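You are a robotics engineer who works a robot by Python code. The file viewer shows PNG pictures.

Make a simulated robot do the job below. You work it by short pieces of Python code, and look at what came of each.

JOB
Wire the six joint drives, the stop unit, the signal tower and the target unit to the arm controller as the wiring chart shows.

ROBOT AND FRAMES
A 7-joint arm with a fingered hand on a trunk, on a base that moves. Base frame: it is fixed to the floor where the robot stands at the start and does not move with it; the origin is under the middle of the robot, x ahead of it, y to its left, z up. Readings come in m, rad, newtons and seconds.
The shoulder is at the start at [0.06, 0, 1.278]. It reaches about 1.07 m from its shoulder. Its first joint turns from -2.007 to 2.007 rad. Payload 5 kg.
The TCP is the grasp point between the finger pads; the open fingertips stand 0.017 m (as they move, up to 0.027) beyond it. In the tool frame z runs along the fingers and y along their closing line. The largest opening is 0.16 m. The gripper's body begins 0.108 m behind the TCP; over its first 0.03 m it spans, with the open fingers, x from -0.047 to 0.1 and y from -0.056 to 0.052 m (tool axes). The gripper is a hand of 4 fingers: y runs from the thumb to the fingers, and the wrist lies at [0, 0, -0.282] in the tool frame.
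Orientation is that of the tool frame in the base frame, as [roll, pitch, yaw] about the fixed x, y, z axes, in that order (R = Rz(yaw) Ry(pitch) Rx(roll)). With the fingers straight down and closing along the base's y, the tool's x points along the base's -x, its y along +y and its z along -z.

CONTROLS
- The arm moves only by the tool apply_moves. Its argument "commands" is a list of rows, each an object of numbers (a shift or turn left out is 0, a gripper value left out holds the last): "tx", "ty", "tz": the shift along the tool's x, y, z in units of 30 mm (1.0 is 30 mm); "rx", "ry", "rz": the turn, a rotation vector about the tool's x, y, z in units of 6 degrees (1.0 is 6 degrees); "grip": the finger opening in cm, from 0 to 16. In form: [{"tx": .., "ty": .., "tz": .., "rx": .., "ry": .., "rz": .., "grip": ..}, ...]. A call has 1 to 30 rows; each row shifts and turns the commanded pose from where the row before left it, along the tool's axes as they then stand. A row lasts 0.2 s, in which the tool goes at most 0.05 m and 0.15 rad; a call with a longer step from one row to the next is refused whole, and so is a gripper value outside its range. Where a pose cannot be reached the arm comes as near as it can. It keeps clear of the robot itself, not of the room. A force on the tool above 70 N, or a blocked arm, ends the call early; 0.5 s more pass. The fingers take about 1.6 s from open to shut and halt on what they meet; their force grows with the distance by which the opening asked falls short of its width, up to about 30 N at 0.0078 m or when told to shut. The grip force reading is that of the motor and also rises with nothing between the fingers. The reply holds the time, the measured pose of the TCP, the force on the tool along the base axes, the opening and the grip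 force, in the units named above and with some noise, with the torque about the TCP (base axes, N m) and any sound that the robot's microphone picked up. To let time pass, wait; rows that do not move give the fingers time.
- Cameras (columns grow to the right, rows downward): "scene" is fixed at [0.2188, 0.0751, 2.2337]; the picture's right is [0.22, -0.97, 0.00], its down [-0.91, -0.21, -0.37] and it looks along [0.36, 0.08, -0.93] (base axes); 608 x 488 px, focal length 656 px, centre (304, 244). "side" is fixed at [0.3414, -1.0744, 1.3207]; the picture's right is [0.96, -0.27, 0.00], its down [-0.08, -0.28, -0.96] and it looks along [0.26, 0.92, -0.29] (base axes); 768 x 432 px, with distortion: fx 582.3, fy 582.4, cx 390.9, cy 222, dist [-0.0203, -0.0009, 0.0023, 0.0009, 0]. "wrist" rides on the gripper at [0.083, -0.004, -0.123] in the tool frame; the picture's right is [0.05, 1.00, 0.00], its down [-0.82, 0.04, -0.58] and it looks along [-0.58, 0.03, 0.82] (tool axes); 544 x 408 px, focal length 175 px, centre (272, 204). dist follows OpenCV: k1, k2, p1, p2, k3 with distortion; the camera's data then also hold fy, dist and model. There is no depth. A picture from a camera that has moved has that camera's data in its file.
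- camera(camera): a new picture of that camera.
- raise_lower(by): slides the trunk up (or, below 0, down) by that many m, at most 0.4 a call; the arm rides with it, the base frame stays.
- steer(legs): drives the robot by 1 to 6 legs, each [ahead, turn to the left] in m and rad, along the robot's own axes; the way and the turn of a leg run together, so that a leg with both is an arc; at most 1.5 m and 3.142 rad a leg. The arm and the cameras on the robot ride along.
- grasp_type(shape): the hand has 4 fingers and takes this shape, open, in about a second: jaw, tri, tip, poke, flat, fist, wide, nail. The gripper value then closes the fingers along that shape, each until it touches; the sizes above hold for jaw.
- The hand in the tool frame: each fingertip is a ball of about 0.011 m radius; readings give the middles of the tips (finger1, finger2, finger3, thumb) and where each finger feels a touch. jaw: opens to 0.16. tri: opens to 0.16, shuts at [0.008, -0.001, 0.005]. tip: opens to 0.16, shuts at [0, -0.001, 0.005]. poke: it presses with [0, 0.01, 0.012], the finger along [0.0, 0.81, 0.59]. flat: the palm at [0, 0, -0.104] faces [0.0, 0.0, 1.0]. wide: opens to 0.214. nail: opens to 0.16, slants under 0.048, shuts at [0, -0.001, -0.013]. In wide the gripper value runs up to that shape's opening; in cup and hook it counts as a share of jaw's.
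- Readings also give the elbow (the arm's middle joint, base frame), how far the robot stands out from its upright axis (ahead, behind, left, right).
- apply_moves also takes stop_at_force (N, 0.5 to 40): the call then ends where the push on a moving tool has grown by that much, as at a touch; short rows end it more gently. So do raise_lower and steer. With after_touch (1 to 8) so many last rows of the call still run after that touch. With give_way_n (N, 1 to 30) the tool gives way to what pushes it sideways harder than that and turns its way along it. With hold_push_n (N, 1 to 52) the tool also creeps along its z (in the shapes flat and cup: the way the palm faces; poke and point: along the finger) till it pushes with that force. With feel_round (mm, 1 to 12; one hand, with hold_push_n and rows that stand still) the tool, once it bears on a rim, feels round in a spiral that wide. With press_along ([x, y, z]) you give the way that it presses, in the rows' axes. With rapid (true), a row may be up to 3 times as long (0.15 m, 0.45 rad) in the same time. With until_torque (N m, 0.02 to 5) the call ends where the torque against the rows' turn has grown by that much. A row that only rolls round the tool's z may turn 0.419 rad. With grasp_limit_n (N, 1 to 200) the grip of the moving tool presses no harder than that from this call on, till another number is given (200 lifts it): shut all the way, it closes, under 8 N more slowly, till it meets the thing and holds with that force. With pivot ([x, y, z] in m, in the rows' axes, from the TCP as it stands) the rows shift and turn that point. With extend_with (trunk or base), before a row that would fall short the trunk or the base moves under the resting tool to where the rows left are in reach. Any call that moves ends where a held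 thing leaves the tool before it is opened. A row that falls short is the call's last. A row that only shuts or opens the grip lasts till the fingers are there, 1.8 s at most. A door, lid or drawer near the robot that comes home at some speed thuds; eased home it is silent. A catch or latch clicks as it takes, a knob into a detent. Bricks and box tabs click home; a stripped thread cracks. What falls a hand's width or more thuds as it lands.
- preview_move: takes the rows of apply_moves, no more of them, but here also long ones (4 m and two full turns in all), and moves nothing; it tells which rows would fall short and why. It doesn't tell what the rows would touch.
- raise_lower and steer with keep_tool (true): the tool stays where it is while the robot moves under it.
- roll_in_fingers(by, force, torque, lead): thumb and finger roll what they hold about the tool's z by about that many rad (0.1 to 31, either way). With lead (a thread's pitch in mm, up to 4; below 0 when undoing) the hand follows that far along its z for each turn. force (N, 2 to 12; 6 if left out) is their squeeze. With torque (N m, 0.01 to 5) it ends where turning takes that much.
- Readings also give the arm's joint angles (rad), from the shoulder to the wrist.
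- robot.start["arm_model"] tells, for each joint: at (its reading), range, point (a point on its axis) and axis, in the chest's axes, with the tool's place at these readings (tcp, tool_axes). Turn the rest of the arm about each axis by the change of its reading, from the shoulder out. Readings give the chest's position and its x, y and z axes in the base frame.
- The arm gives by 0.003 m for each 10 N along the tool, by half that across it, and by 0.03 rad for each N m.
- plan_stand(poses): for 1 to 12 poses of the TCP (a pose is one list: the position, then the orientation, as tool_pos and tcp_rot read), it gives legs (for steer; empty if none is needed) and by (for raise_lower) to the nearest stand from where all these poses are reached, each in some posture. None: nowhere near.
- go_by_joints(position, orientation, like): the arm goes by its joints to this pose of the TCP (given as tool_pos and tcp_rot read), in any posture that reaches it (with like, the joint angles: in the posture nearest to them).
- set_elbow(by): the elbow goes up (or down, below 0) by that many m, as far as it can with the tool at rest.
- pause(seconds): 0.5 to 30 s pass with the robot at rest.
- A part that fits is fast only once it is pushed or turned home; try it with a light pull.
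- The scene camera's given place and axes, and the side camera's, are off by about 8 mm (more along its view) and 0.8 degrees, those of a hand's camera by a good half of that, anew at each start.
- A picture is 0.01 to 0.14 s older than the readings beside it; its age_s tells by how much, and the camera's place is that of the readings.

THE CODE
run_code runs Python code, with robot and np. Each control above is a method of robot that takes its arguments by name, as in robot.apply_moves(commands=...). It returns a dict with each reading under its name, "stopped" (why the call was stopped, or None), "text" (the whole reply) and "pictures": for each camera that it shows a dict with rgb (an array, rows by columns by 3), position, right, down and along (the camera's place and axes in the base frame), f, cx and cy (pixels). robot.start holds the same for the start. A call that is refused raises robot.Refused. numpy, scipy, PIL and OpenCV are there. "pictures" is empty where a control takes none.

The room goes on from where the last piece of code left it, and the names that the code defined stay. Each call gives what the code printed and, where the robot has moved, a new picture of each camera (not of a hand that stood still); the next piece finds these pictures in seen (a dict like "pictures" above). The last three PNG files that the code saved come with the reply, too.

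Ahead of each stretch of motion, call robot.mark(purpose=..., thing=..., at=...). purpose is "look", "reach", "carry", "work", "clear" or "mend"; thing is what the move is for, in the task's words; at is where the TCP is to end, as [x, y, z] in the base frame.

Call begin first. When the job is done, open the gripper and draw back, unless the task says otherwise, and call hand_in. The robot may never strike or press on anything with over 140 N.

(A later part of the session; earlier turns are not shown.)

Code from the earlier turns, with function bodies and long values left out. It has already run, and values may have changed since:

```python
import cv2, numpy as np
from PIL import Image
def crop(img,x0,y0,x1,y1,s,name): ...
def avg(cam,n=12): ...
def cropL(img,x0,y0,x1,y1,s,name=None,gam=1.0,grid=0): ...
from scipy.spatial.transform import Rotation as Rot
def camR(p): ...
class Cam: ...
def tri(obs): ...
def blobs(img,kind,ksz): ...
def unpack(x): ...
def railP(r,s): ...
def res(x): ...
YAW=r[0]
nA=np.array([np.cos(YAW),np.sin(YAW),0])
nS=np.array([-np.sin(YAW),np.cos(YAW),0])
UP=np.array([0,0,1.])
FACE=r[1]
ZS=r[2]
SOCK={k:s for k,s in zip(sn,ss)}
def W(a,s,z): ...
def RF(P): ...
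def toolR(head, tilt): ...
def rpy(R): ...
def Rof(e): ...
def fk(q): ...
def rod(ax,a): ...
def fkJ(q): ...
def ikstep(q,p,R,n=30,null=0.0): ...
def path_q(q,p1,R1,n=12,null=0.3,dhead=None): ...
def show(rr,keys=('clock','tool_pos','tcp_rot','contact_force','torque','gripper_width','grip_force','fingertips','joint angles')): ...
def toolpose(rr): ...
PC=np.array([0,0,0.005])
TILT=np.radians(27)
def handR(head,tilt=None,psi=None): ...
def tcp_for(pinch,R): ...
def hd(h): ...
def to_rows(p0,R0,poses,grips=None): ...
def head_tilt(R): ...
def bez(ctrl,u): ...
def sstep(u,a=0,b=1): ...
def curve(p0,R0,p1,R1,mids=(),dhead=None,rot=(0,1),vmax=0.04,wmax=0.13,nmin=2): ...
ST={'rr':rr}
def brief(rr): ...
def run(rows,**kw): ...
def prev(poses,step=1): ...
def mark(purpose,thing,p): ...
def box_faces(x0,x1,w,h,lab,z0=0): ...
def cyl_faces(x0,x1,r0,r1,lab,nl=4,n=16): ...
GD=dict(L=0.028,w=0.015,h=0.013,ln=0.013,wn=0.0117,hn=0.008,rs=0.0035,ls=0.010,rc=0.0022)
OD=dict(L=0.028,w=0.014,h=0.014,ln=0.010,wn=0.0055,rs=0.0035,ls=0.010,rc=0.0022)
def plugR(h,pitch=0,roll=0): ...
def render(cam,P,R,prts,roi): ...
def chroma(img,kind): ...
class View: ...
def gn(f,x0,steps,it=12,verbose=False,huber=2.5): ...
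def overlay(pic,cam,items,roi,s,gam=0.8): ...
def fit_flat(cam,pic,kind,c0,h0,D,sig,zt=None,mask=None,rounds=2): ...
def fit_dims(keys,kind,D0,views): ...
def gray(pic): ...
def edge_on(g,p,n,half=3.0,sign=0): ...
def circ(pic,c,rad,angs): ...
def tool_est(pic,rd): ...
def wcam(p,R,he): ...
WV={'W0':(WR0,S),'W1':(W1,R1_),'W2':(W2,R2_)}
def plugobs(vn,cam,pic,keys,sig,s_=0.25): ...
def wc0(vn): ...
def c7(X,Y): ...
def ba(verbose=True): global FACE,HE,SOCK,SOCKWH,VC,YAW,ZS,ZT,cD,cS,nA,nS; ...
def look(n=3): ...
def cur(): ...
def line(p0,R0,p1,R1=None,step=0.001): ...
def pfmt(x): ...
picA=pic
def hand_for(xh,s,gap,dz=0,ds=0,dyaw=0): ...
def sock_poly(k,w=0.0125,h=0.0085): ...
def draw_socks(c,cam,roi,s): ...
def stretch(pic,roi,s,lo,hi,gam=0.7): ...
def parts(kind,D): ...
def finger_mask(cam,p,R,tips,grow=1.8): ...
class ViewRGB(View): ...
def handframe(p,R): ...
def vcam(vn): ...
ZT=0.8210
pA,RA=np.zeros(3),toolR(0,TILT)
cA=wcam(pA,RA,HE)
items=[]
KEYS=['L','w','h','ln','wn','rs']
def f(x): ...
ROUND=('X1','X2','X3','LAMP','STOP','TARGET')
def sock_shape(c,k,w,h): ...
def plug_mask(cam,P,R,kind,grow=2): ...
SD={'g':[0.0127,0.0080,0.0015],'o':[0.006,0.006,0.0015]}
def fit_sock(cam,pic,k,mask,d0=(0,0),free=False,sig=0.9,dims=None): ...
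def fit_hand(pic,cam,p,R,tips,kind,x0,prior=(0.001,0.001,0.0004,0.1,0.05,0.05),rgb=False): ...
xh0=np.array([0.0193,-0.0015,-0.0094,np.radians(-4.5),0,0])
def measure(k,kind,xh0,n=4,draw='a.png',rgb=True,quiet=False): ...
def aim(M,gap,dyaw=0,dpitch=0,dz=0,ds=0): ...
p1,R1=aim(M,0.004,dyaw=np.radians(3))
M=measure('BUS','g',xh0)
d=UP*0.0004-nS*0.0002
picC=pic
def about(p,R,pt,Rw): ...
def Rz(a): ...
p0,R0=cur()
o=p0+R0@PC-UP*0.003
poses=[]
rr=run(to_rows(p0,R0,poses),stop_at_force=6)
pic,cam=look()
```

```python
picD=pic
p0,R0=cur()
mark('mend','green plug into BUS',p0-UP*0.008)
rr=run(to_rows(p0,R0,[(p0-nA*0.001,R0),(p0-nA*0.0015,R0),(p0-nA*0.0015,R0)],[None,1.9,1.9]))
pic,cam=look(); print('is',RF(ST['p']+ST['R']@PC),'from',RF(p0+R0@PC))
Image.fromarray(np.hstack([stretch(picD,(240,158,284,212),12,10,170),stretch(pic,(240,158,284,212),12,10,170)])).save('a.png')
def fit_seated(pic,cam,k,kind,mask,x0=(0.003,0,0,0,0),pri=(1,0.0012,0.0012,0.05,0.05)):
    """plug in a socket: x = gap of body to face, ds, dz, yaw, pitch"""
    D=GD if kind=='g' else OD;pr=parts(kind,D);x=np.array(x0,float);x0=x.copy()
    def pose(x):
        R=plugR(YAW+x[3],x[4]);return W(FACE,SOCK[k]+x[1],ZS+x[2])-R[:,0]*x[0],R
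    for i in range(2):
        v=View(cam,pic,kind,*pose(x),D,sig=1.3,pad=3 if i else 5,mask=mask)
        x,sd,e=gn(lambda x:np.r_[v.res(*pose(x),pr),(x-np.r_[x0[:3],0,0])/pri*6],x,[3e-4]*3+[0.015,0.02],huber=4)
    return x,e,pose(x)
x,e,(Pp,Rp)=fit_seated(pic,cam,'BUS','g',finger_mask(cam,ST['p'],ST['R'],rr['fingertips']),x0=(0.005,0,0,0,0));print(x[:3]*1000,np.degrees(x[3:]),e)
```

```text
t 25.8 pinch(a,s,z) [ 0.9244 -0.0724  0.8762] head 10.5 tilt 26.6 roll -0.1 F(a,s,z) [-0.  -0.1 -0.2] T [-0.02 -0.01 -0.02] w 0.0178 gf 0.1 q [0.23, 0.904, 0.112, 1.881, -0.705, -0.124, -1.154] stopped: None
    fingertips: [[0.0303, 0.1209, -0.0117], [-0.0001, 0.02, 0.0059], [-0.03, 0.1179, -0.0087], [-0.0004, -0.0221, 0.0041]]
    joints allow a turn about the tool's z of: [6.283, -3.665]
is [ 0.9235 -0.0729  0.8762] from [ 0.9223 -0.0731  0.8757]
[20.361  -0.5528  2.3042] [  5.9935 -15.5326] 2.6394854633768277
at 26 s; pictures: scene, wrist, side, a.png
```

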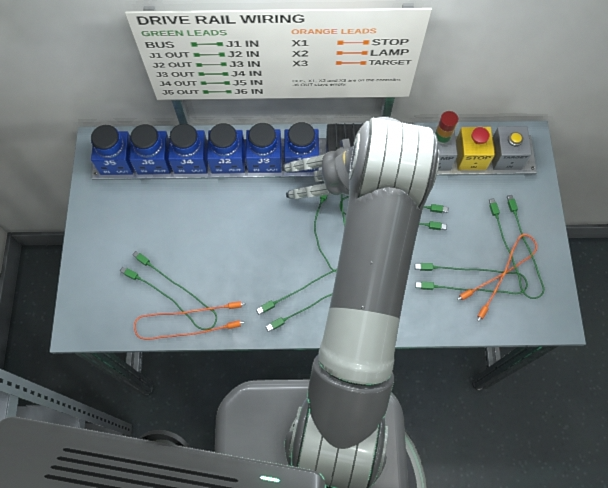

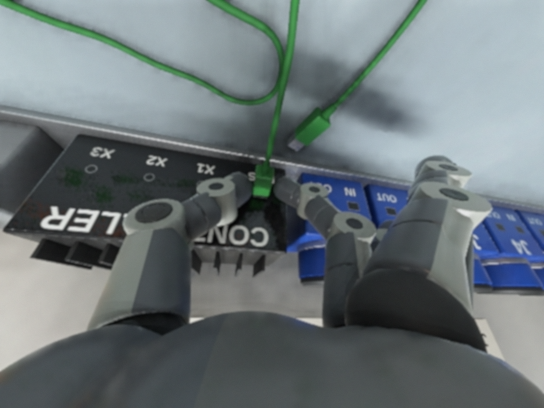

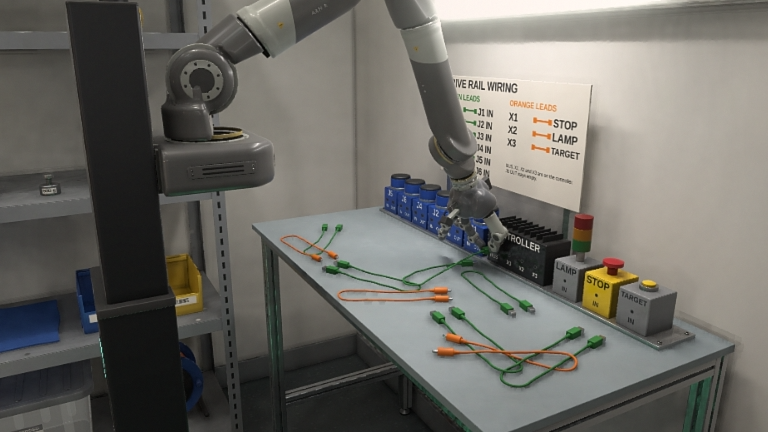

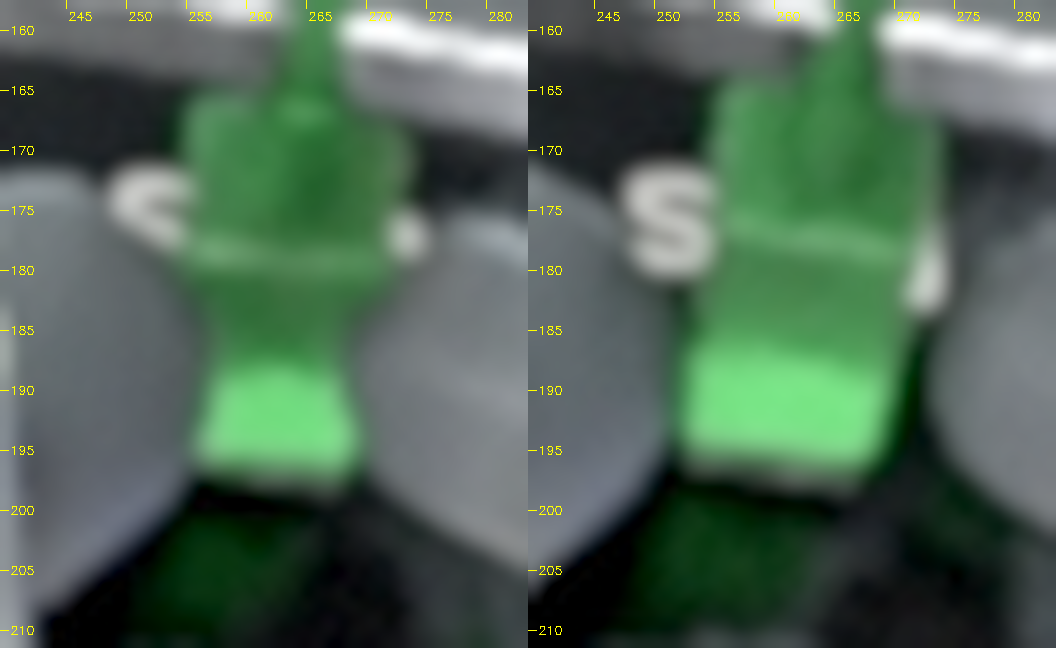

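```python
picE=pic
def lin(pic,g):
    q=dict(pic);q['f32']=255*(np.maximum(pic['f32'],0)/255)**g;return q
class ViewG(ViewRGB):
    gam=2.2
    def __init__(s,cam,pic,*a,**k):
        super().__init__(cam,pic,*a,**k);s.yd=s.y.copy();s.y=255*(s.yd/255)**s.gam
        s.wt=1/(s.gam*(np.maximum(s.yd.mean(1),35)/255)**(s.gam-1))
    def res(s,P,R,prts,cam=None,sig=None):
        lab=render(cam or s.cam,P,R,prts,s.roi);x0,y0,x1,y1=s.roi;cols=[];reg=[]
        for l in np.flatnonzero(np.bincount(lab.ravel())):
            c=cv2.GaussianBlur(cv2.resize((lab==l).astype(np.float32),(x1-x0,y1-y0),interpolation=cv2.INTER_AREA),(0,0),sig or s.sig)[s.m]
            cols.append(c);reg.append(0.03)
            if l==0: cols+=[c*s.X,c*s.Y,c*s.Y**2,c*s.X*s.Y];reg+=[0.1]*4
            elif c.sum()>30: cols+=[c*(s.X-(c*s.X).sum()/c.sum()),c*(s.Y-(c*s.Y).sum()/c.sum())];reg+=[0.5]*2
        A=np.column_stack(cols);Aw=A*s.wt[:,None];co=np.linalg.solve(Aw.T@Aw+np.diag(np.square(reg)),Aw.T@(s.y*s.wt[:,None]));fl=A@co
        s.fit=255*(np.maximum(fl,0.1)/255)**(1/s.gam)
        return ((fl-s.y)*s.wt[:,None]/5).ravel()
for g in(1.0,1.5,2.2):
    ViewG.gam=g;its=[]
    for (v,P,h,fl),(pc_,mk) in zip([items[i] for i in(0,2,3,4)],[(WV['W2'][0],'W2'),(WV['W3'][0],'W3'),(WV['W4'][0],'W4'),(picA,None)]):
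        m=finger_mask(v.cam,*vcam(mk)[:2],WV[mk][1]['fingertips']) if mk else finger_mask(cA,pA,RA,[0,[-0.0004,0.0164,0.006],0,[0.0001,-0.0172,0.0037]])
        if not mk: P=P-[0.0029,0,0]
        its.append((ViewG(v.cam,pc_,'g',P,plugR(h),GD,mask=m),P,h))
    def f(x):
        D=dict(GD,**dict(zip(KEYS,x[:6])));pr=parts('g',D)
        return np.concatenate([v.res(P+[x[7+3*i],x[8+3*i],(D['h']-0.0125)/2],plugR(h+x[9+3*i]),pr,sig=x[6]) for i,(v,P,h) in enumerate(its)])
    x,sd,e=gn(f,np.r_[[GD[k] for k in KEYS],0.9,np.zeros(12)],[3e-4]*6+[0.08]+[3e-4,3e-4,0.015]*4)
    print(g,dict(zip(KEYS,(x[:6]*1000).round(2).tolist())),round(x[6],2),round(e,3),x[-3:])
print('edge profiles'); 
for nm,pc_,y,xa,xb in(('E',picE,192,247,274),('W4',WV['W4'][0],192,247,274)):
    print(nm);print(pc_['f32'][y,xa:xb].T.round().astype(int))
```

```text
1.0 {'L': 27.62, 'w': 13.78, 'h': 12.13, 'ln': 11.3, 'wn': 11.16, 'rs': 3.63} 0.98 1.35 [0.0001 0.0003 0.0002]
1.5 {'L': 27.14, 'w': 14.05, 'h': 12.58, 'ln': 11.98, 'wn': 11.06, 'rs': 3.48} 0.98 1.336 [-0.0007  0.0005  0.0055]
2.2 {'L': 26.95, 'w': 14.36, 'h': 13.18, 'ln': 12.32, 'wn': 11.44, 'rs': 3.22} 0.95 1.379 [-0.0013  0.0004 -0.0044]
edge profiles
E
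[[ 51  51  50  47  38  35  48  62  65  64  65  66  66  66  65  65  65  65  64  67  67  62  44  19   6   9  22]
 [ 55  56  57  57  57  70 102 130 141 143 146 147 148 148 147 147 147 147 147 148 145 131  96  52  22  17  28]
 [ 60  60  60  56  47  44  57  70  74  73  74  75  75  76  75  74  74  74  74  76  76  70  50  24   9  11  25]]
W4
[[103 141 172 183 181 160 121  95  92  91  91  92  92  92  91  91  92  92  92  94  96 111 144 174 185 184 185]
 [115 153 186 198 199 186 163 155 164 168 169 170 169 170 169 169 169 169 169 167 165 166 182 198 203 200 200]
 [117 156 190 203 200 177 134 106 102 100 100 101 102 102 101 101 102 102 102 104 108 124 160 192 206 205 206]]
at 26 s; pictures: none, as the robot has not moved
```

```python
ViewG.gam=1.6
GD.update(L=0.0271,w=0.0141,h=0.0127,ln=0.012,wn=0.0113,rs=0.0035); LN=GD['ln']
def fit_seated(pic,cam,k,kind,mask,x0=(0.003,0,0,0,0),pri=(0.003,0.001,0.001,0.05,0.03)):
    D=dict(GD if kind=='g' else OD);D['ln']=0.002;pr=parts(kind,D);x=np.array(x0,float);x0=x.copy()
    def pose(x):
        R=plugR(YAW+x[3],x[4]);return W(FACE,SOCK[k]+x[1],ZS+x[2])-R[:,0]*x[0],R
    for i in range(2):
        v=ViewG(cam,pic,kind,*pose(x),D,sig=1.0,pad=2 if i else 3,mask=mask)
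        x,sd,e=gn(lambda x:np.r_[v.res(*pose(x),pr),(x-x0)/pri*8],x,[3e-4]*3+[0.015,0.02],huber=2)
    return x,e,pose(x),v
x,e,(Pp,Rp),v=fit_seated(picE,cam,'BUS','g',finger_mask(cam,ST['p'],ST['R'],rr['fingertips'],1.0),x0=(0.005,0,0,0.05,0));print(x[:3]*1000,np.degrees(x[3:]),e)
o,F=handframe(ST['p'],ST['R']);print('front rel. pinch',F.T@(Pp-o)*1000)
a=overlay(picE,cam,[(Pp,Rp,parts('g',GD)[2:3])],(240,158,284,212),12,gam=0.6);b=v.img(12)
Image.fromarray(np.hstack([a,np.pad(b,((0,max(0,a.shape[0]-b.shape[0])),(0,0),(0,0)))[:a.shape[0]]])).save('a.png')
```

```text
[ 5.7908 -0.6235 -0.7231] [ 2.4012 -2.8575] 2.298222744499458
front rel. pinch [ 17.5936  -2.6519 -10.0847]
at 26 s; pictures: a.png
```

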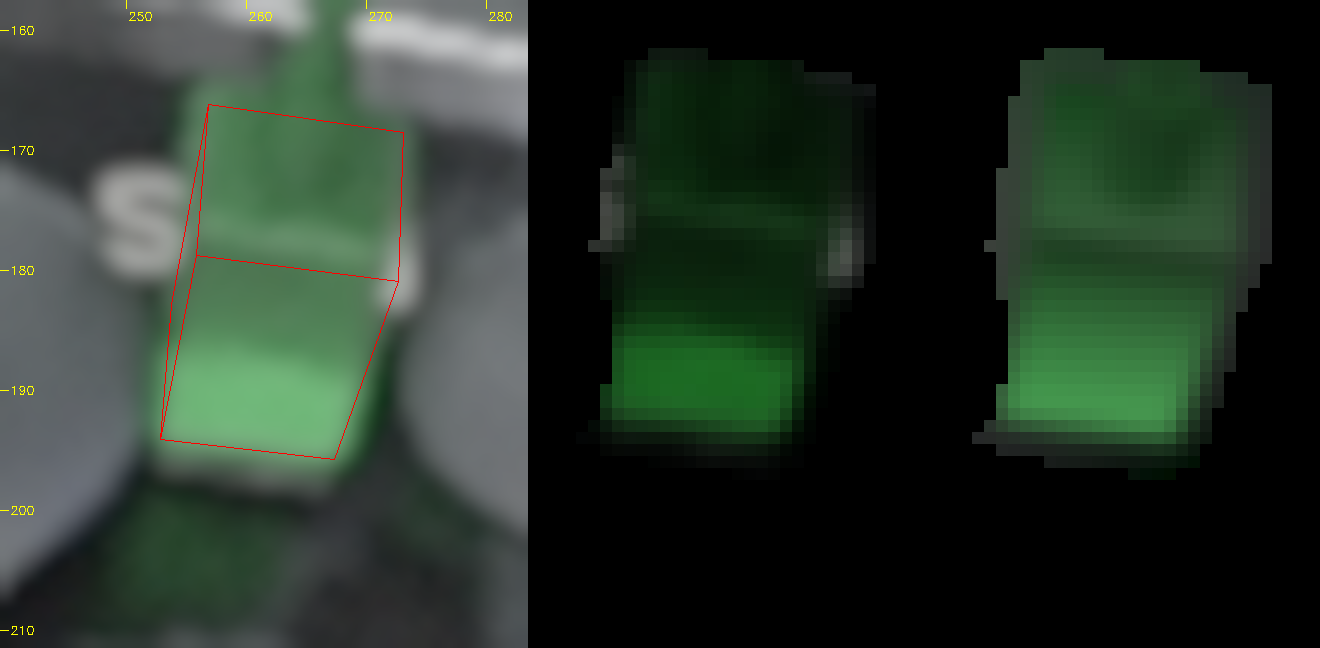

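```python
p0,R0=cur();o=p0+R0@PC
p1,R1=about(p0,R0,o,Rz(np.radians(3.0)));p1=p1-nA*0.002-UP*0.0092
ps=curve(p0,R0,p1,R1,vmax=0.005,nmin=3)
rr=run(to_rows(p0,R0,ps)+[dict(grip=0.0),dict()],grasp_limit_n=20)
pic,cam=look(); print('is',RF(ST['p']+ST['R']@PC),'from',RF(p0+R0@PC))
print([RF(ST['p']+ST['R']@np.array(t)) for t in rr['fingertips']])
Image.fromarray(np.hstack([stretch(picE,(240,158,284,218),12,10,170),stretch(pic,(240,158,284,218),12,10,170)])).save('a.png')
```

```text
t 28.4 pinch(a,s,z) [ 0.9216 -0.0735  0.8662] head 13.3 tilt 26.5 roll -0.0 F(a,s,z) [ 1.3 -2.3 -0.4] T [-0.03 -0.   -0.04] w 0.0121 gf 20.0 q [0.265, 0.927, 0.138, 1.873, -0.75, -0.127, -1.178] stopped: None
    mean force: [1.43, -1.17, 0.2]
    fingertips: [[0.0297, 0.1046, 0.0002], [-0.0003, 0.0146, 0.0059], [-0.0297, 0.1055, 0.0001], [0.0002, -0.017, 0.003]]
    touch: [-, [0.0006, 0.0078, 0.0055], -, [-0.0017, -0.0079, 0.0044]]
    joints allow a turn about the tool's z of: [6.283, -3.665]
is [ 0.9204 -0.0737  0.8664] from [ 0.9235 -0.0729  0.8762]
[array([0.8689, 0.0217, 0.8572]), array([ 0.9178, -0.0593,  0.8657]), array([0.9203, 0.0346, 0.8839]), array([ 0.9232, -0.0905,  0.8682])]
at 28 s; pictures: scene, wrist, side, a.png
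```

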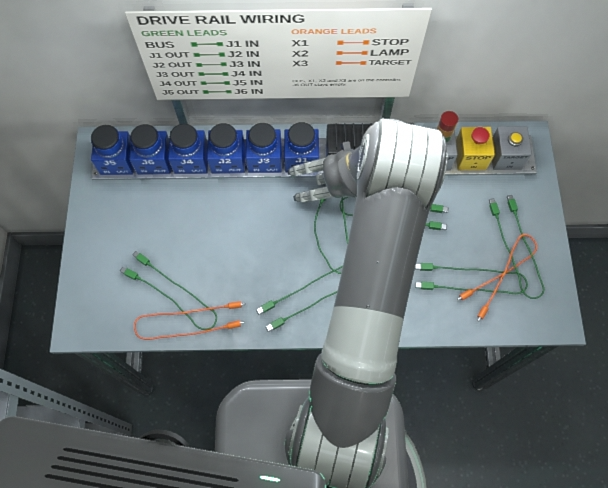

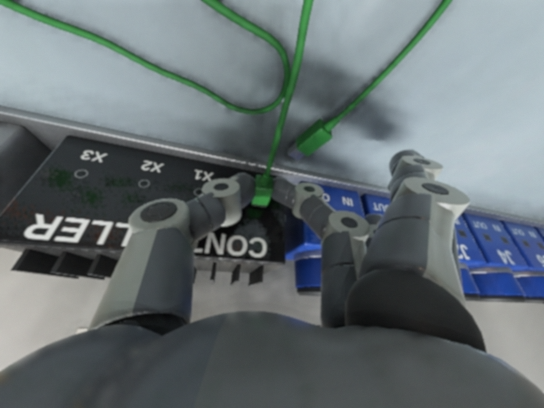

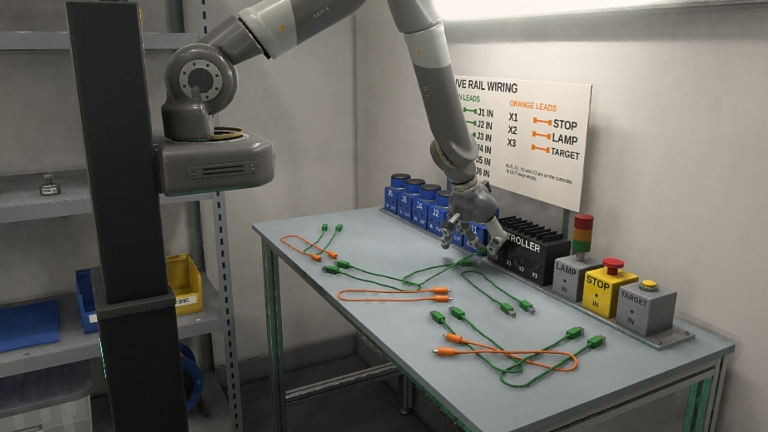

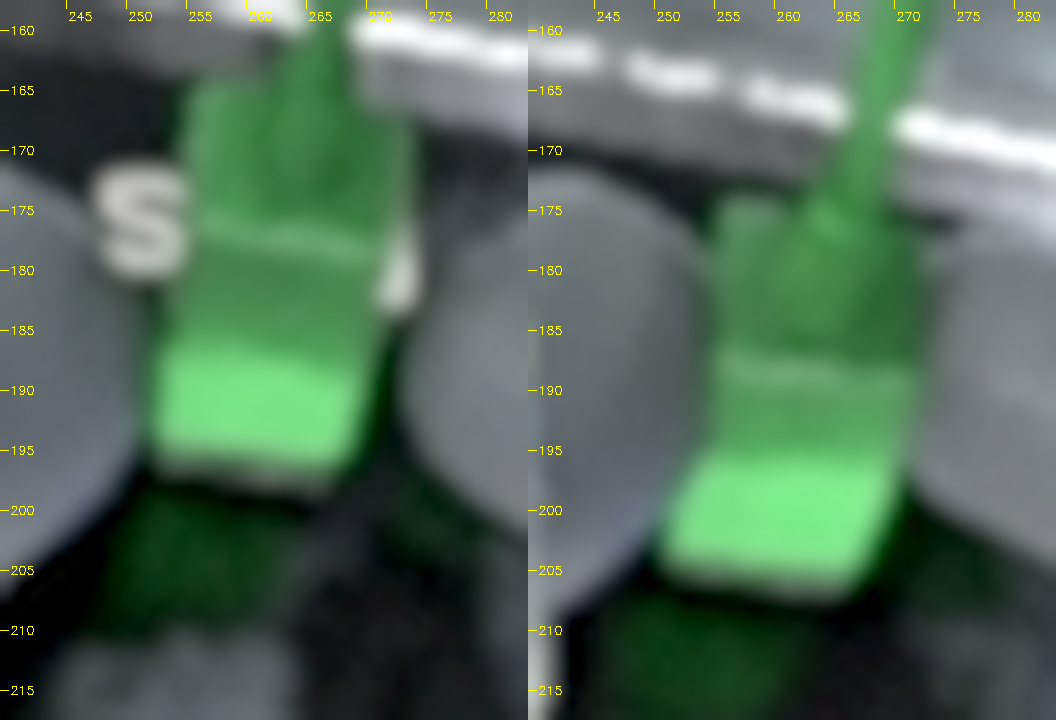

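```python
picF=pic
p0,R0=cur()
mark('work','green plug into BUS',p0+nA*0.006)
rr=run(to_rows(p0,R0,line(p0,R0,p0+nA*0.011,step=0.001)),stop_at_force=14)
pic,cam=look(); print('is',RF(ST['p']+ST['R']@PC),'from',RF(p0+R0@PC))
print([RF(ST['p']+ST['R']@np.array(t)) for t in rr['fingertips']])
Image.fromarray(np.hstack([stretch(picF,(240,158,284,218),12,10,170),stretch(pic,(240,158,284,218),12,10,170)])).save('a.png')
```

```text
t 31.3 pinch(a,s,z) [ 0.9249 -0.0734  0.8662] head 13.2 tilt 26.2 roll 0.1 F(a,s,z) [-2.  -2.3  0.5] T [ 0.01 -0.03 -0.07] w 0.0125 gf 20.2 q [0.283, 0.937, 0.162, 1.854, -0.771, -0.098, -1.182] stopped: stopped in row 11: the force on the tool changed by as much as was asked; the commanded pose now lies on the row's line, as far along as the tool got
    fingertips: [[0.0306, 0.0998, 0.0034], [-0.0003, 0.0146, 0.0059], [-0.0294, 0.095, 0.0053], [-0.0003, -0.0164, 0.0038]]
    touch: [-, [0.0013, 0.0083, 0.0054], -, [-0.0012, -0.0082, 0.0041]]
    joints allow a turn about the tool's z of: [6.283, -3.665]
    stopped in row 11: the force on the tool changed by as much as was asked; the commanded pose now lies on the row's line, as far along as the tool got
is [ 0.9242 -0.0735  0.8664] from [ 0.9204 -0.0737  0.8664]
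[array([0.8743, 0.0174, 0.8543]), array([ 0.9216, -0.0591,  0.8657]), array([0.9286, 0.0251, 0.8791]), array([ 0.9277, -0.0895,  0.8676])]
at 31 s; pictures: scene, wrist, side, a.png
```

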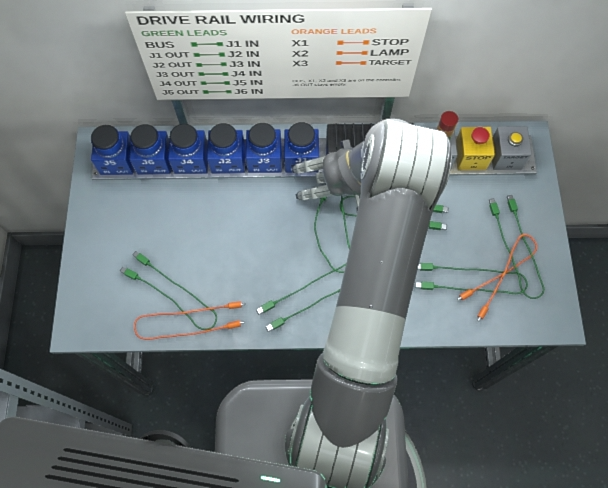

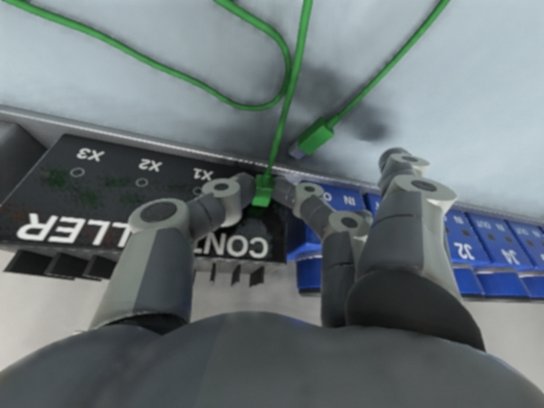

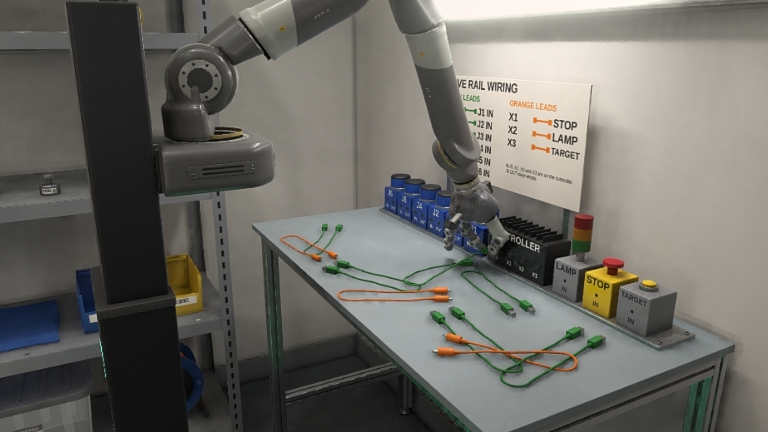

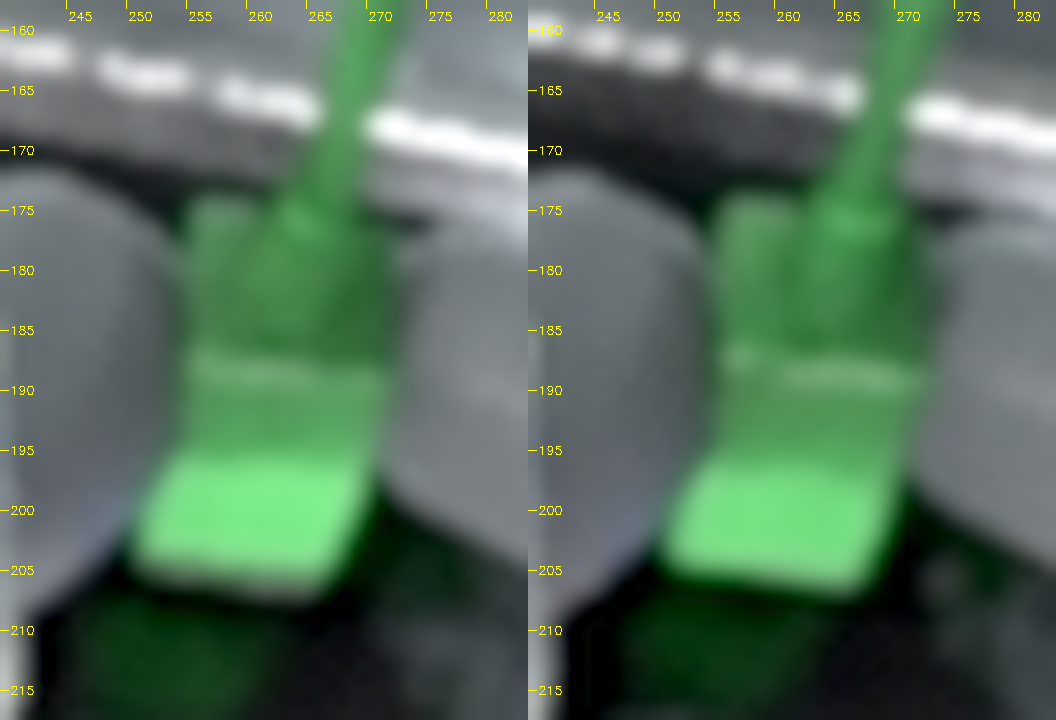

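```python
picG=pic
p0,R0=cur();o=p0+R0@PC
p1,R1=about(p0,R0,o,Rz(np.radians(-1.0)))
rr=run(to_rows(p0,R0,[(p1+nA*0.002,R1),(p1+nA*0.004,R1)]+line(p1+nA*0.004,R1,p1+nA*0.012,step=0.001)),stop_at_force=21)
pic,cam=look(); print('is',RF(ST['p']+ST['R']@PC),'from',RF(p0+R0@PC))
print([RF(ST['p']+ST['R']@np.array(t)) for t in rr['fingertips']])
Image.fromarray(np.hstack([stretch(picG,(240,158,284,218),12,10,170),stretch(pic,(240,158,284,218),12,10,170)])).save('a.png')
print(rr.keys())
```

```text
t 33.6 pinch(a,s,z) [ 0.9294 -0.072   0.8659] head 12.3 tilt 25.9 roll 0.1 F(a,s,z) [-15.6  -1.3   1.7] T [-0.02  0.05 -0.05] w 0.0125 gf 20.5 q [0.286, 0.944, 0.175, 1.834, -0.775, -0.072, -1.178] stopped: None
    fingertips: [[0.0306, 0.0998, 0.0034], [-0.0003, 0.0146, 0.0059], [-0.0294, 0.095, 0.0053], [-0.0003, -0.0164, 0.0038]]
    touch: [-, [0.0009, 0.0079, 0.0056], -, [-0.0008, -0.0073, 0.0039]]
    joints allow a turn about the tool's z of: [6.283, -3.665]
    heard: snap
is [ 0.9289 -0.0726  0.8662] from [ 0.9242 -0.0735  0.8664]
[array([0.8803, 0.019 , 0.8544]), array([ 0.9265, -0.0582,  0.8655]), array([0.9349, 0.0258, 0.879 ]), array([ 0.9321, -0.0887,  0.8673])]
dict_keys(['stopped', 'text', 'clock', 'tool_pos', 'tcp_rot', 'contact_force', 'torque', 'gripper_width', 'grip_force', 'shape', 'fingertips', 'touch', 'joint angles', 'elbow', "joints allow a turn about the tool's z of", 'trunk travel left (down, up)', 'robot x, y, heading', 'stands out', 'chest position', 'chest axes', 'heard', 'pictures'])
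at 34 s; pictures: scene, wrist, side, a.png
```

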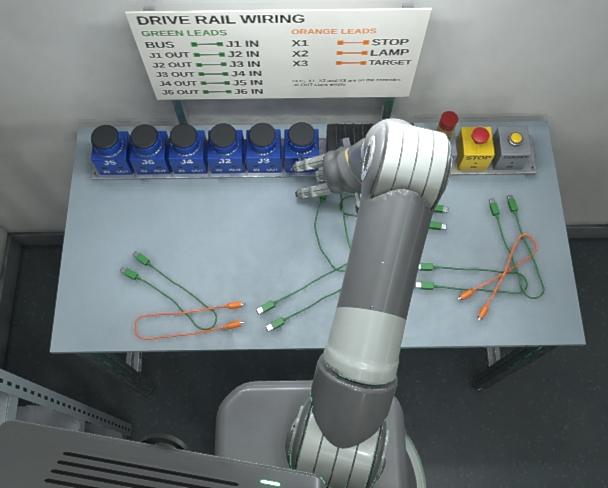

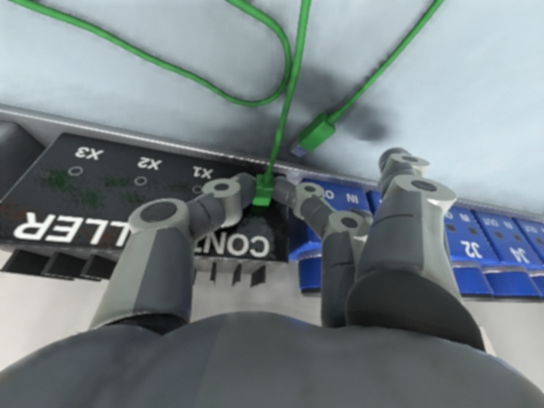

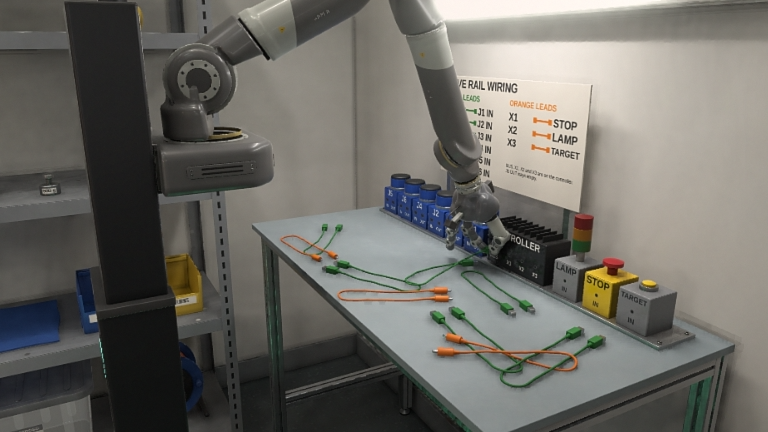

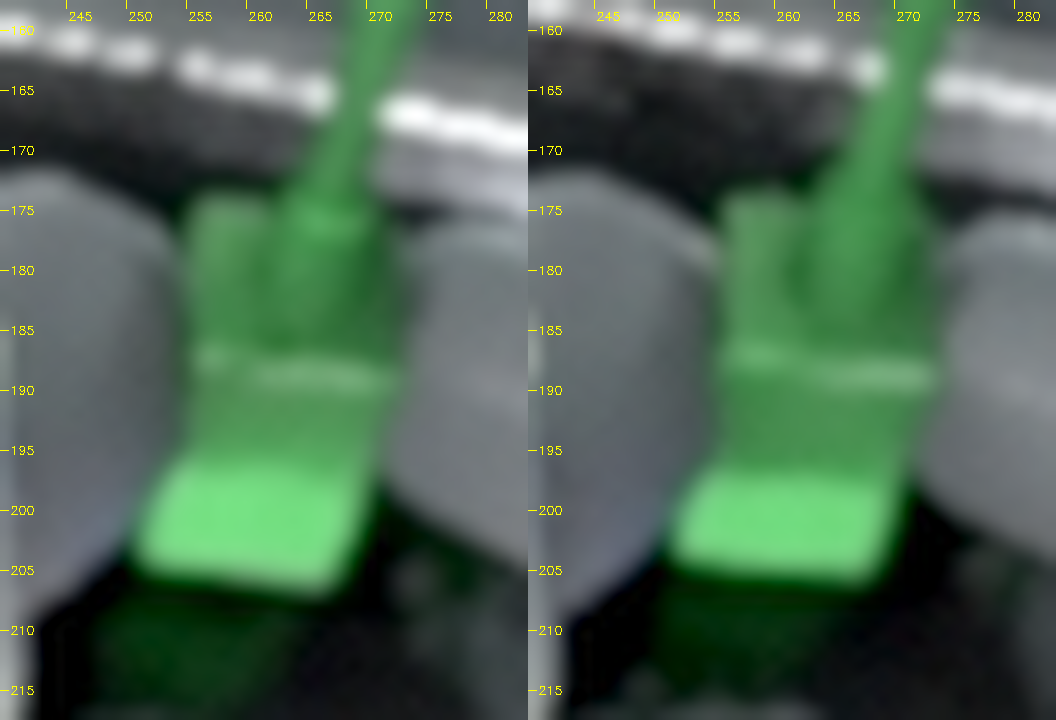

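```python
picH=pic
p0,R0=cur()
rr=run(to_rows(p0,R0,[(p0-nA*d,R0) for d in(0.004,0.008,0.0105,0.0115,0.0115)]))
pic,cam=look(); print('is',RF(ST['p']+ST['R']@PC),'from',RF(p0+R0@PC))
c0=cam.onz(np.array([318,135.]),ZT+0.006)
x2,sd,e=fit_flat(cam,pic,'g',c0,YAW-0.7,GD,1.3); print(RF(np.r_[x2[:2],ZT]),np.degrees(x2[2]-YAW),e)
Pp=np.r_[x2[:2],ZT+GD['h']/2]+hd(x2[2])*GD['L']/2
Image.fromarray(overlay(pic,cam,[(Pp,plugR(x2[2]),parts('g',GD)[2:])],(240,100,360,215),8,gam=0.6)).save('a.png')
```

```text
t 34.7 pinch(a,s,z) [ 0.9283 -0.0728  0.8668] head 12.4 tilt 26.4 roll 0.1 F(a,s,z) [ 3.1 -2.3 -0.7] T [ 0.02  0.01 -0.08] w 0.0123 gf 20.5 q [0.265, 0.934, 0.145, 1.854, -0.754, -0.112, -1.169] stopped: None
    fingertips: [[0.0306, 0.0998, 0.0034], [-0.0003, 0.0146, 0.0059], [-0.0294, 0.095, 0.0053], [-0.0003, -0.0164, 0.0038]]
    touch: [-, [0.0015, 0.0074, 0.0052], -, [-0.0013, -0.0078, 0.004]]
    joints allow a turn about the tool's z of: [6.283, -3.665]
is [ 0.9275 -0.0725  0.8677] from [ 0.9289 -0.0726  0.8662]
[ 0.8923 -0.0368  0.821 ] -20.88011386138097 1.3390460479038884
at 35 s; pictures: scene, wrist, side, a.png
```

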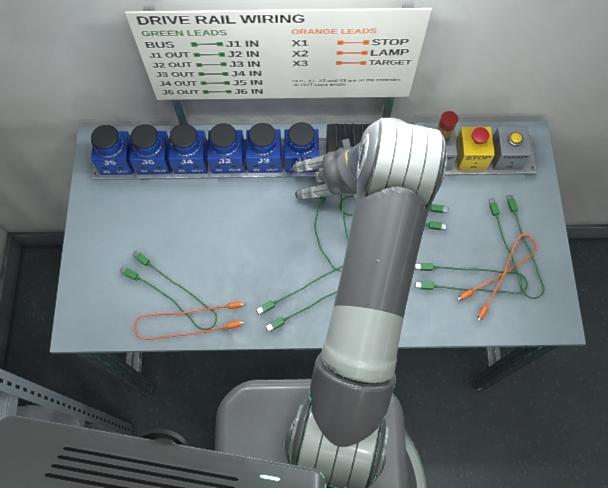

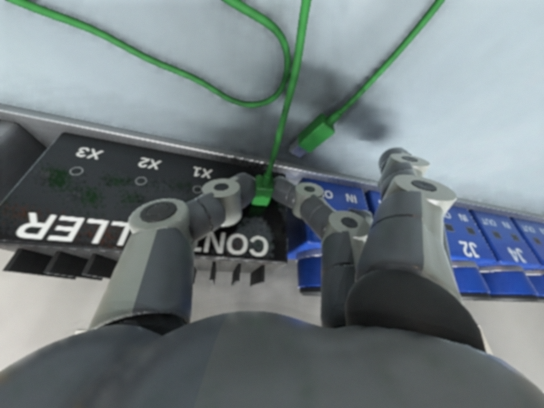

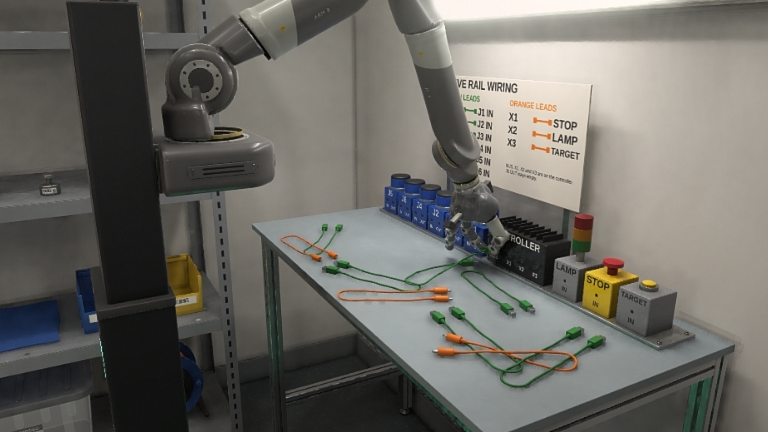

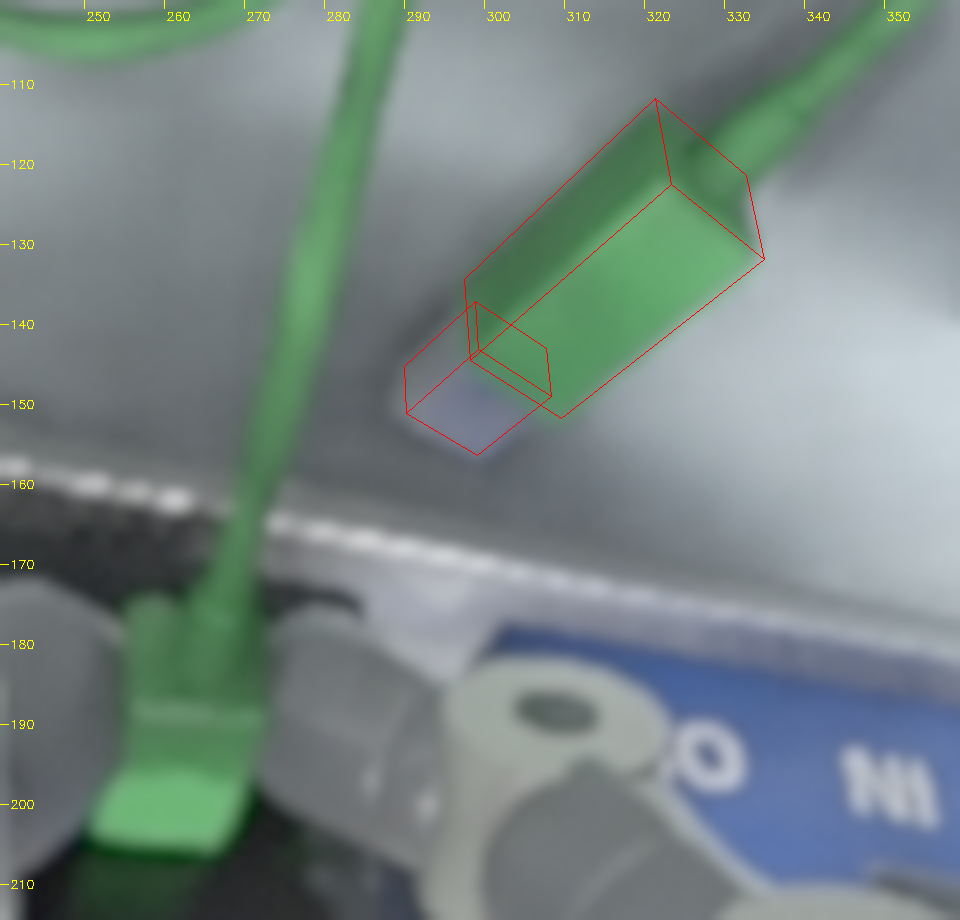

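```python
p0,R0=cur()
rr=run(to_rows(p0,R0,[(p0-nA*d,R0) for d in(0.0015,0.0025,0.0025)]))
Fa=RF(rr['contact_force'])[0]
PSI=np.radians(15); BACK=0.0055; GZ=0.0158
def grasp_pose(x,kind='g',psi=None,back=None):
    R=handR(x[2],psi=psi);return tcp_for(np.r_[x[:2],ZT+GZ]-(BACK if back is None else back)*hd(x[2]),R),R
if Fa>4.2:
    p0,R0=cur()
    Rg=None;pg,Rg=grasp_pose(x2)
    mark('clear','green plug in BUS',p0+UP*0.03-nA*0.015)
    rr=run(to_rows(p0,R0,[(p0+nA*0.0025,R0),(p0+nA*0.0025,R0)],[None,2.2]),grasp_limit_n=200)
    p0,R0=cur()
    mark('reach','green lead, second plug',pg)
    path=curve(p0,R0,pg+UP*0.048,Rg,mids=[p0+UP*0.04-nA*0.015,pg+UP*0.07],vmax=0.02,rot=(0.3,1))
    rr=run(to_rows(p0,R0,path))
    pic,cam=look()
    x2,sd,e=fit_flat(cam,pic,'g',x2,x2[2],GD,1.3,mask=finger_mask(cam,ST['p'],ST['R'],rr['fingertips'])); print(RF(np.r_[x2[:2],ZT]),np.degrees(x2[2]-YAW),e)
    Pp=np.r_[x2[:2],ZT+GD['h']/2]+hd(x2[2])*GD['L']/2
    Image.fromarray(overlay(pic,cam,[(Pp,plugR(x2[2]),parts('g',GD)[2:])],(190,110,340,230),7,gam=0.6)).save('a.png')
```

```text
t 35.4 pinch(a,s,z) [ 0.9279 -0.0728  0.867 ] head 12.4 tilt 26.6 roll -0.0 F(a,s,z) [ 7.2 -0.9 -0.4] T [-0.02 -0.03 -0.03] w 0.0123 gf 20.0 q [0.26, 0.932, 0.138, 1.859, -0.749, -0.119, -1.168] stopped: None
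    fingertips: [[0.0306, 0.0998, 0.0034], [-0.0003, 0.0146, 0.0059], [-0.0294, 0.095, 0.0053], [-0.0003, -0.0164, 0.0038]]
    touch: [-, [0.0007, 0.0083, 0.0043], -, [-0.0005, -0.0079, 0.0034]]
    joints allow a turn about the tool's z of: [6.283, -3.665]
t 37.1 pinch(a,s,z) [ 0.9273 -0.0724  0.867 ] head 12.6 tilt 26.4 roll 0.1 F(a,s,z) [ 1.1 -0.1  0.6] T [ 0.02 -0.04  0.01] w 0.0219 gf 0.0 q [0.267, 0.934, 0.148, 1.855, -0.757, -0.108, -1.169] stopped: None
    fingertips: [[0.0299, 0.1221, -0.0125], [0.0009, 0.0216, 0.0054], [-0.0305, 0.1213, -0.0132], [0.0004, -0.0227, 0.0044]]
    joints allow a turn about the tool's z of: [6.283, -3.665]
t 38.8 pinch(a,s,z) [ 0.8872 -0.034   0.883 ] head -5.6 tilt 27.1 roll 0.1 F(a,s,z) [ 0.1 -0.1  0.1] T [ 0.    0.02 -0.01] w 0.0222 gf 0.1 q [-0.192, 0.85, -0.202, 2.03, -0.265, -0.237, -0.983] stopped: None
    fingertips: [[0.0301, 0.1259, -0.0151], [0.0009, 0.0216, 0.0054], [-0.0297, 0.1251, -0.0147], [0.0004, -0.0227, 0.0044]]
    joints allow a turn about the tool's z of: [5.934, -3.84]
[ 0.8917 -0.0371  0.821 ] -20.500859436144797 0.9918544791539867
at 39 s; pictures: scene, wrist, side, a.png
```

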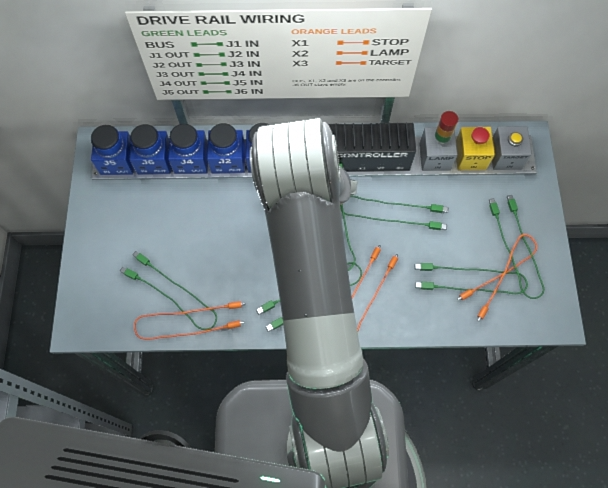

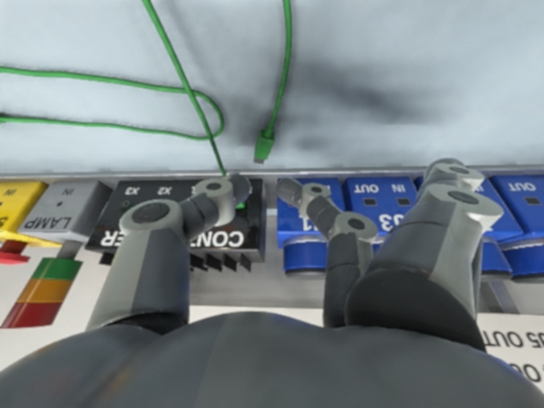

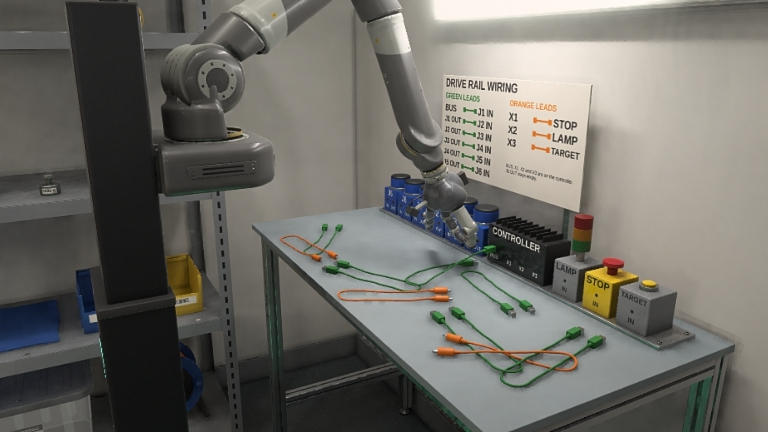

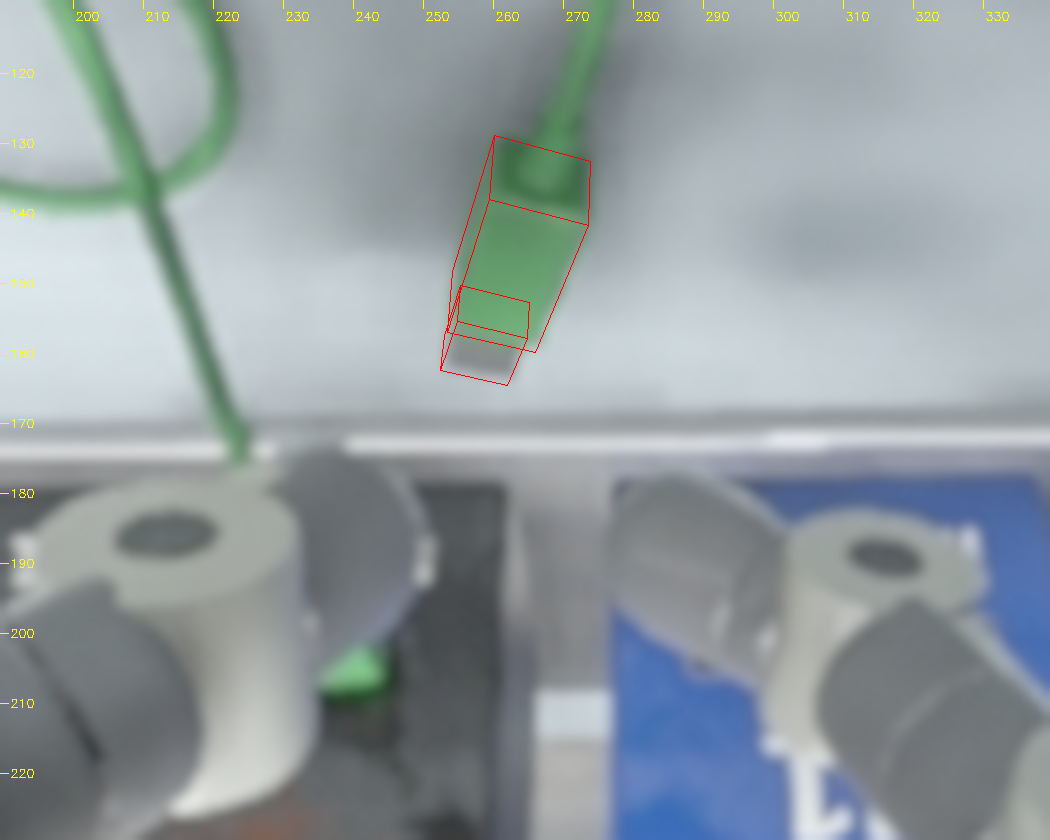

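```python
WV['W7']=(pic,rr)
def refit(x,kind='g',n=3):
    pic,cam=look(n);D=GD if kind=='g' else OD;mk=finger_mask(cam,ST['p'],ST['R'],ST['rr']['fingertips'])
    x,sd,e=fit_flat(cam,pic,kind,x,x[2],D,1.3,mask=mk)
    o,F=handframe(ST['p'],ST['R']);Pp=np.r_[x[:2],ZT+D['h']/2]+hd(x[2])*D['L']/2
    print('plug',RF(np.r_[x[:2],ZT])[:2],'head %.1f'%np.degrees((x[2]-YAW+np.pi)%(2*np.pi)-np.pi),'err %.2f'%e,'front rel pinch',(F.T@(Pp-o)*1000).round(1))
    return x,Pp
def show_plug(Pp,Rp,kind='g',name='a.png',half=(45,32),s=9):
    pic,cam=ST['pic'],ST['cam'];c=cam.proj(Pp-Rp[:,0]*0.012).astype(int);roi=(max(0,c[0]-half[0]),max(0,c[1]-half[1]),min(544,c[0]+half[0]),min(408,c[1]+half[1]))
    Image.fromarray(overlay(pic,cam,[(Pp,Rp,parts(kind,GD if kind=='g' else OD)[2:])],roi,s,gam=0.7)).save(name)
def descend(x,kind='g',psi=None,back=None,grip=None):
    pg,Rg=grasp_pose(x,kind,psi,back);p0,R0=cur()
    ps=curve(p0,R0,pg+UP*0.005,Rg,vmax=0.016)
    run(to_rows(p0,R0,ps,None if grip is None else [grip]*len(ps)))
    return refit(x,kind)
def touch(x,kind='g',psi=None,back=None):
    pg,Rg=grasp_pose(x,kind,psi,back);p0,R0=cur()
    t=np.r_[pg[:2],p0[2]-0.002]
    return run(to_rows(p0,R0,[(t,Rg)]+line(t,Rg,t-UP*0.008,step=0.001)),stop_at_force=3)
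x2,Pp=descend(x2)
show_plug(Pp,plugR(x2[2]),half=(70,45),s=7)
```

```text
t 40.2 pinch(a,s,z) [ 0.8875 -0.0348  0.8412] head -5.5 tilt 27.1 roll 0.1 F(a,s,z) [-0.1  0.1 -0.1] T [-0.04  0.01 -0.01] w 0.0225 gf 0.1 q [-0.209, 0.958, -0.22, 1.984, -0.22, -0.311, -0.963] stopped: None
    fingertips: [[0.0301, 0.1259, -0.0151], [0.0009, 0.0216, 0.0054], [-0.0297, 0.1251, -0.0147], [0.0004, -0.0227, 0.0044]]
    joints allow a turn about the tool's z of: [6.109, -3.84]
plug [ 0.8937 -0.0375] head -20.5 err 1.16 front rel pinch [ 19.9  -5.2 -14.6]
at 40 s; pictures: scene, wrist, side, a.png
```

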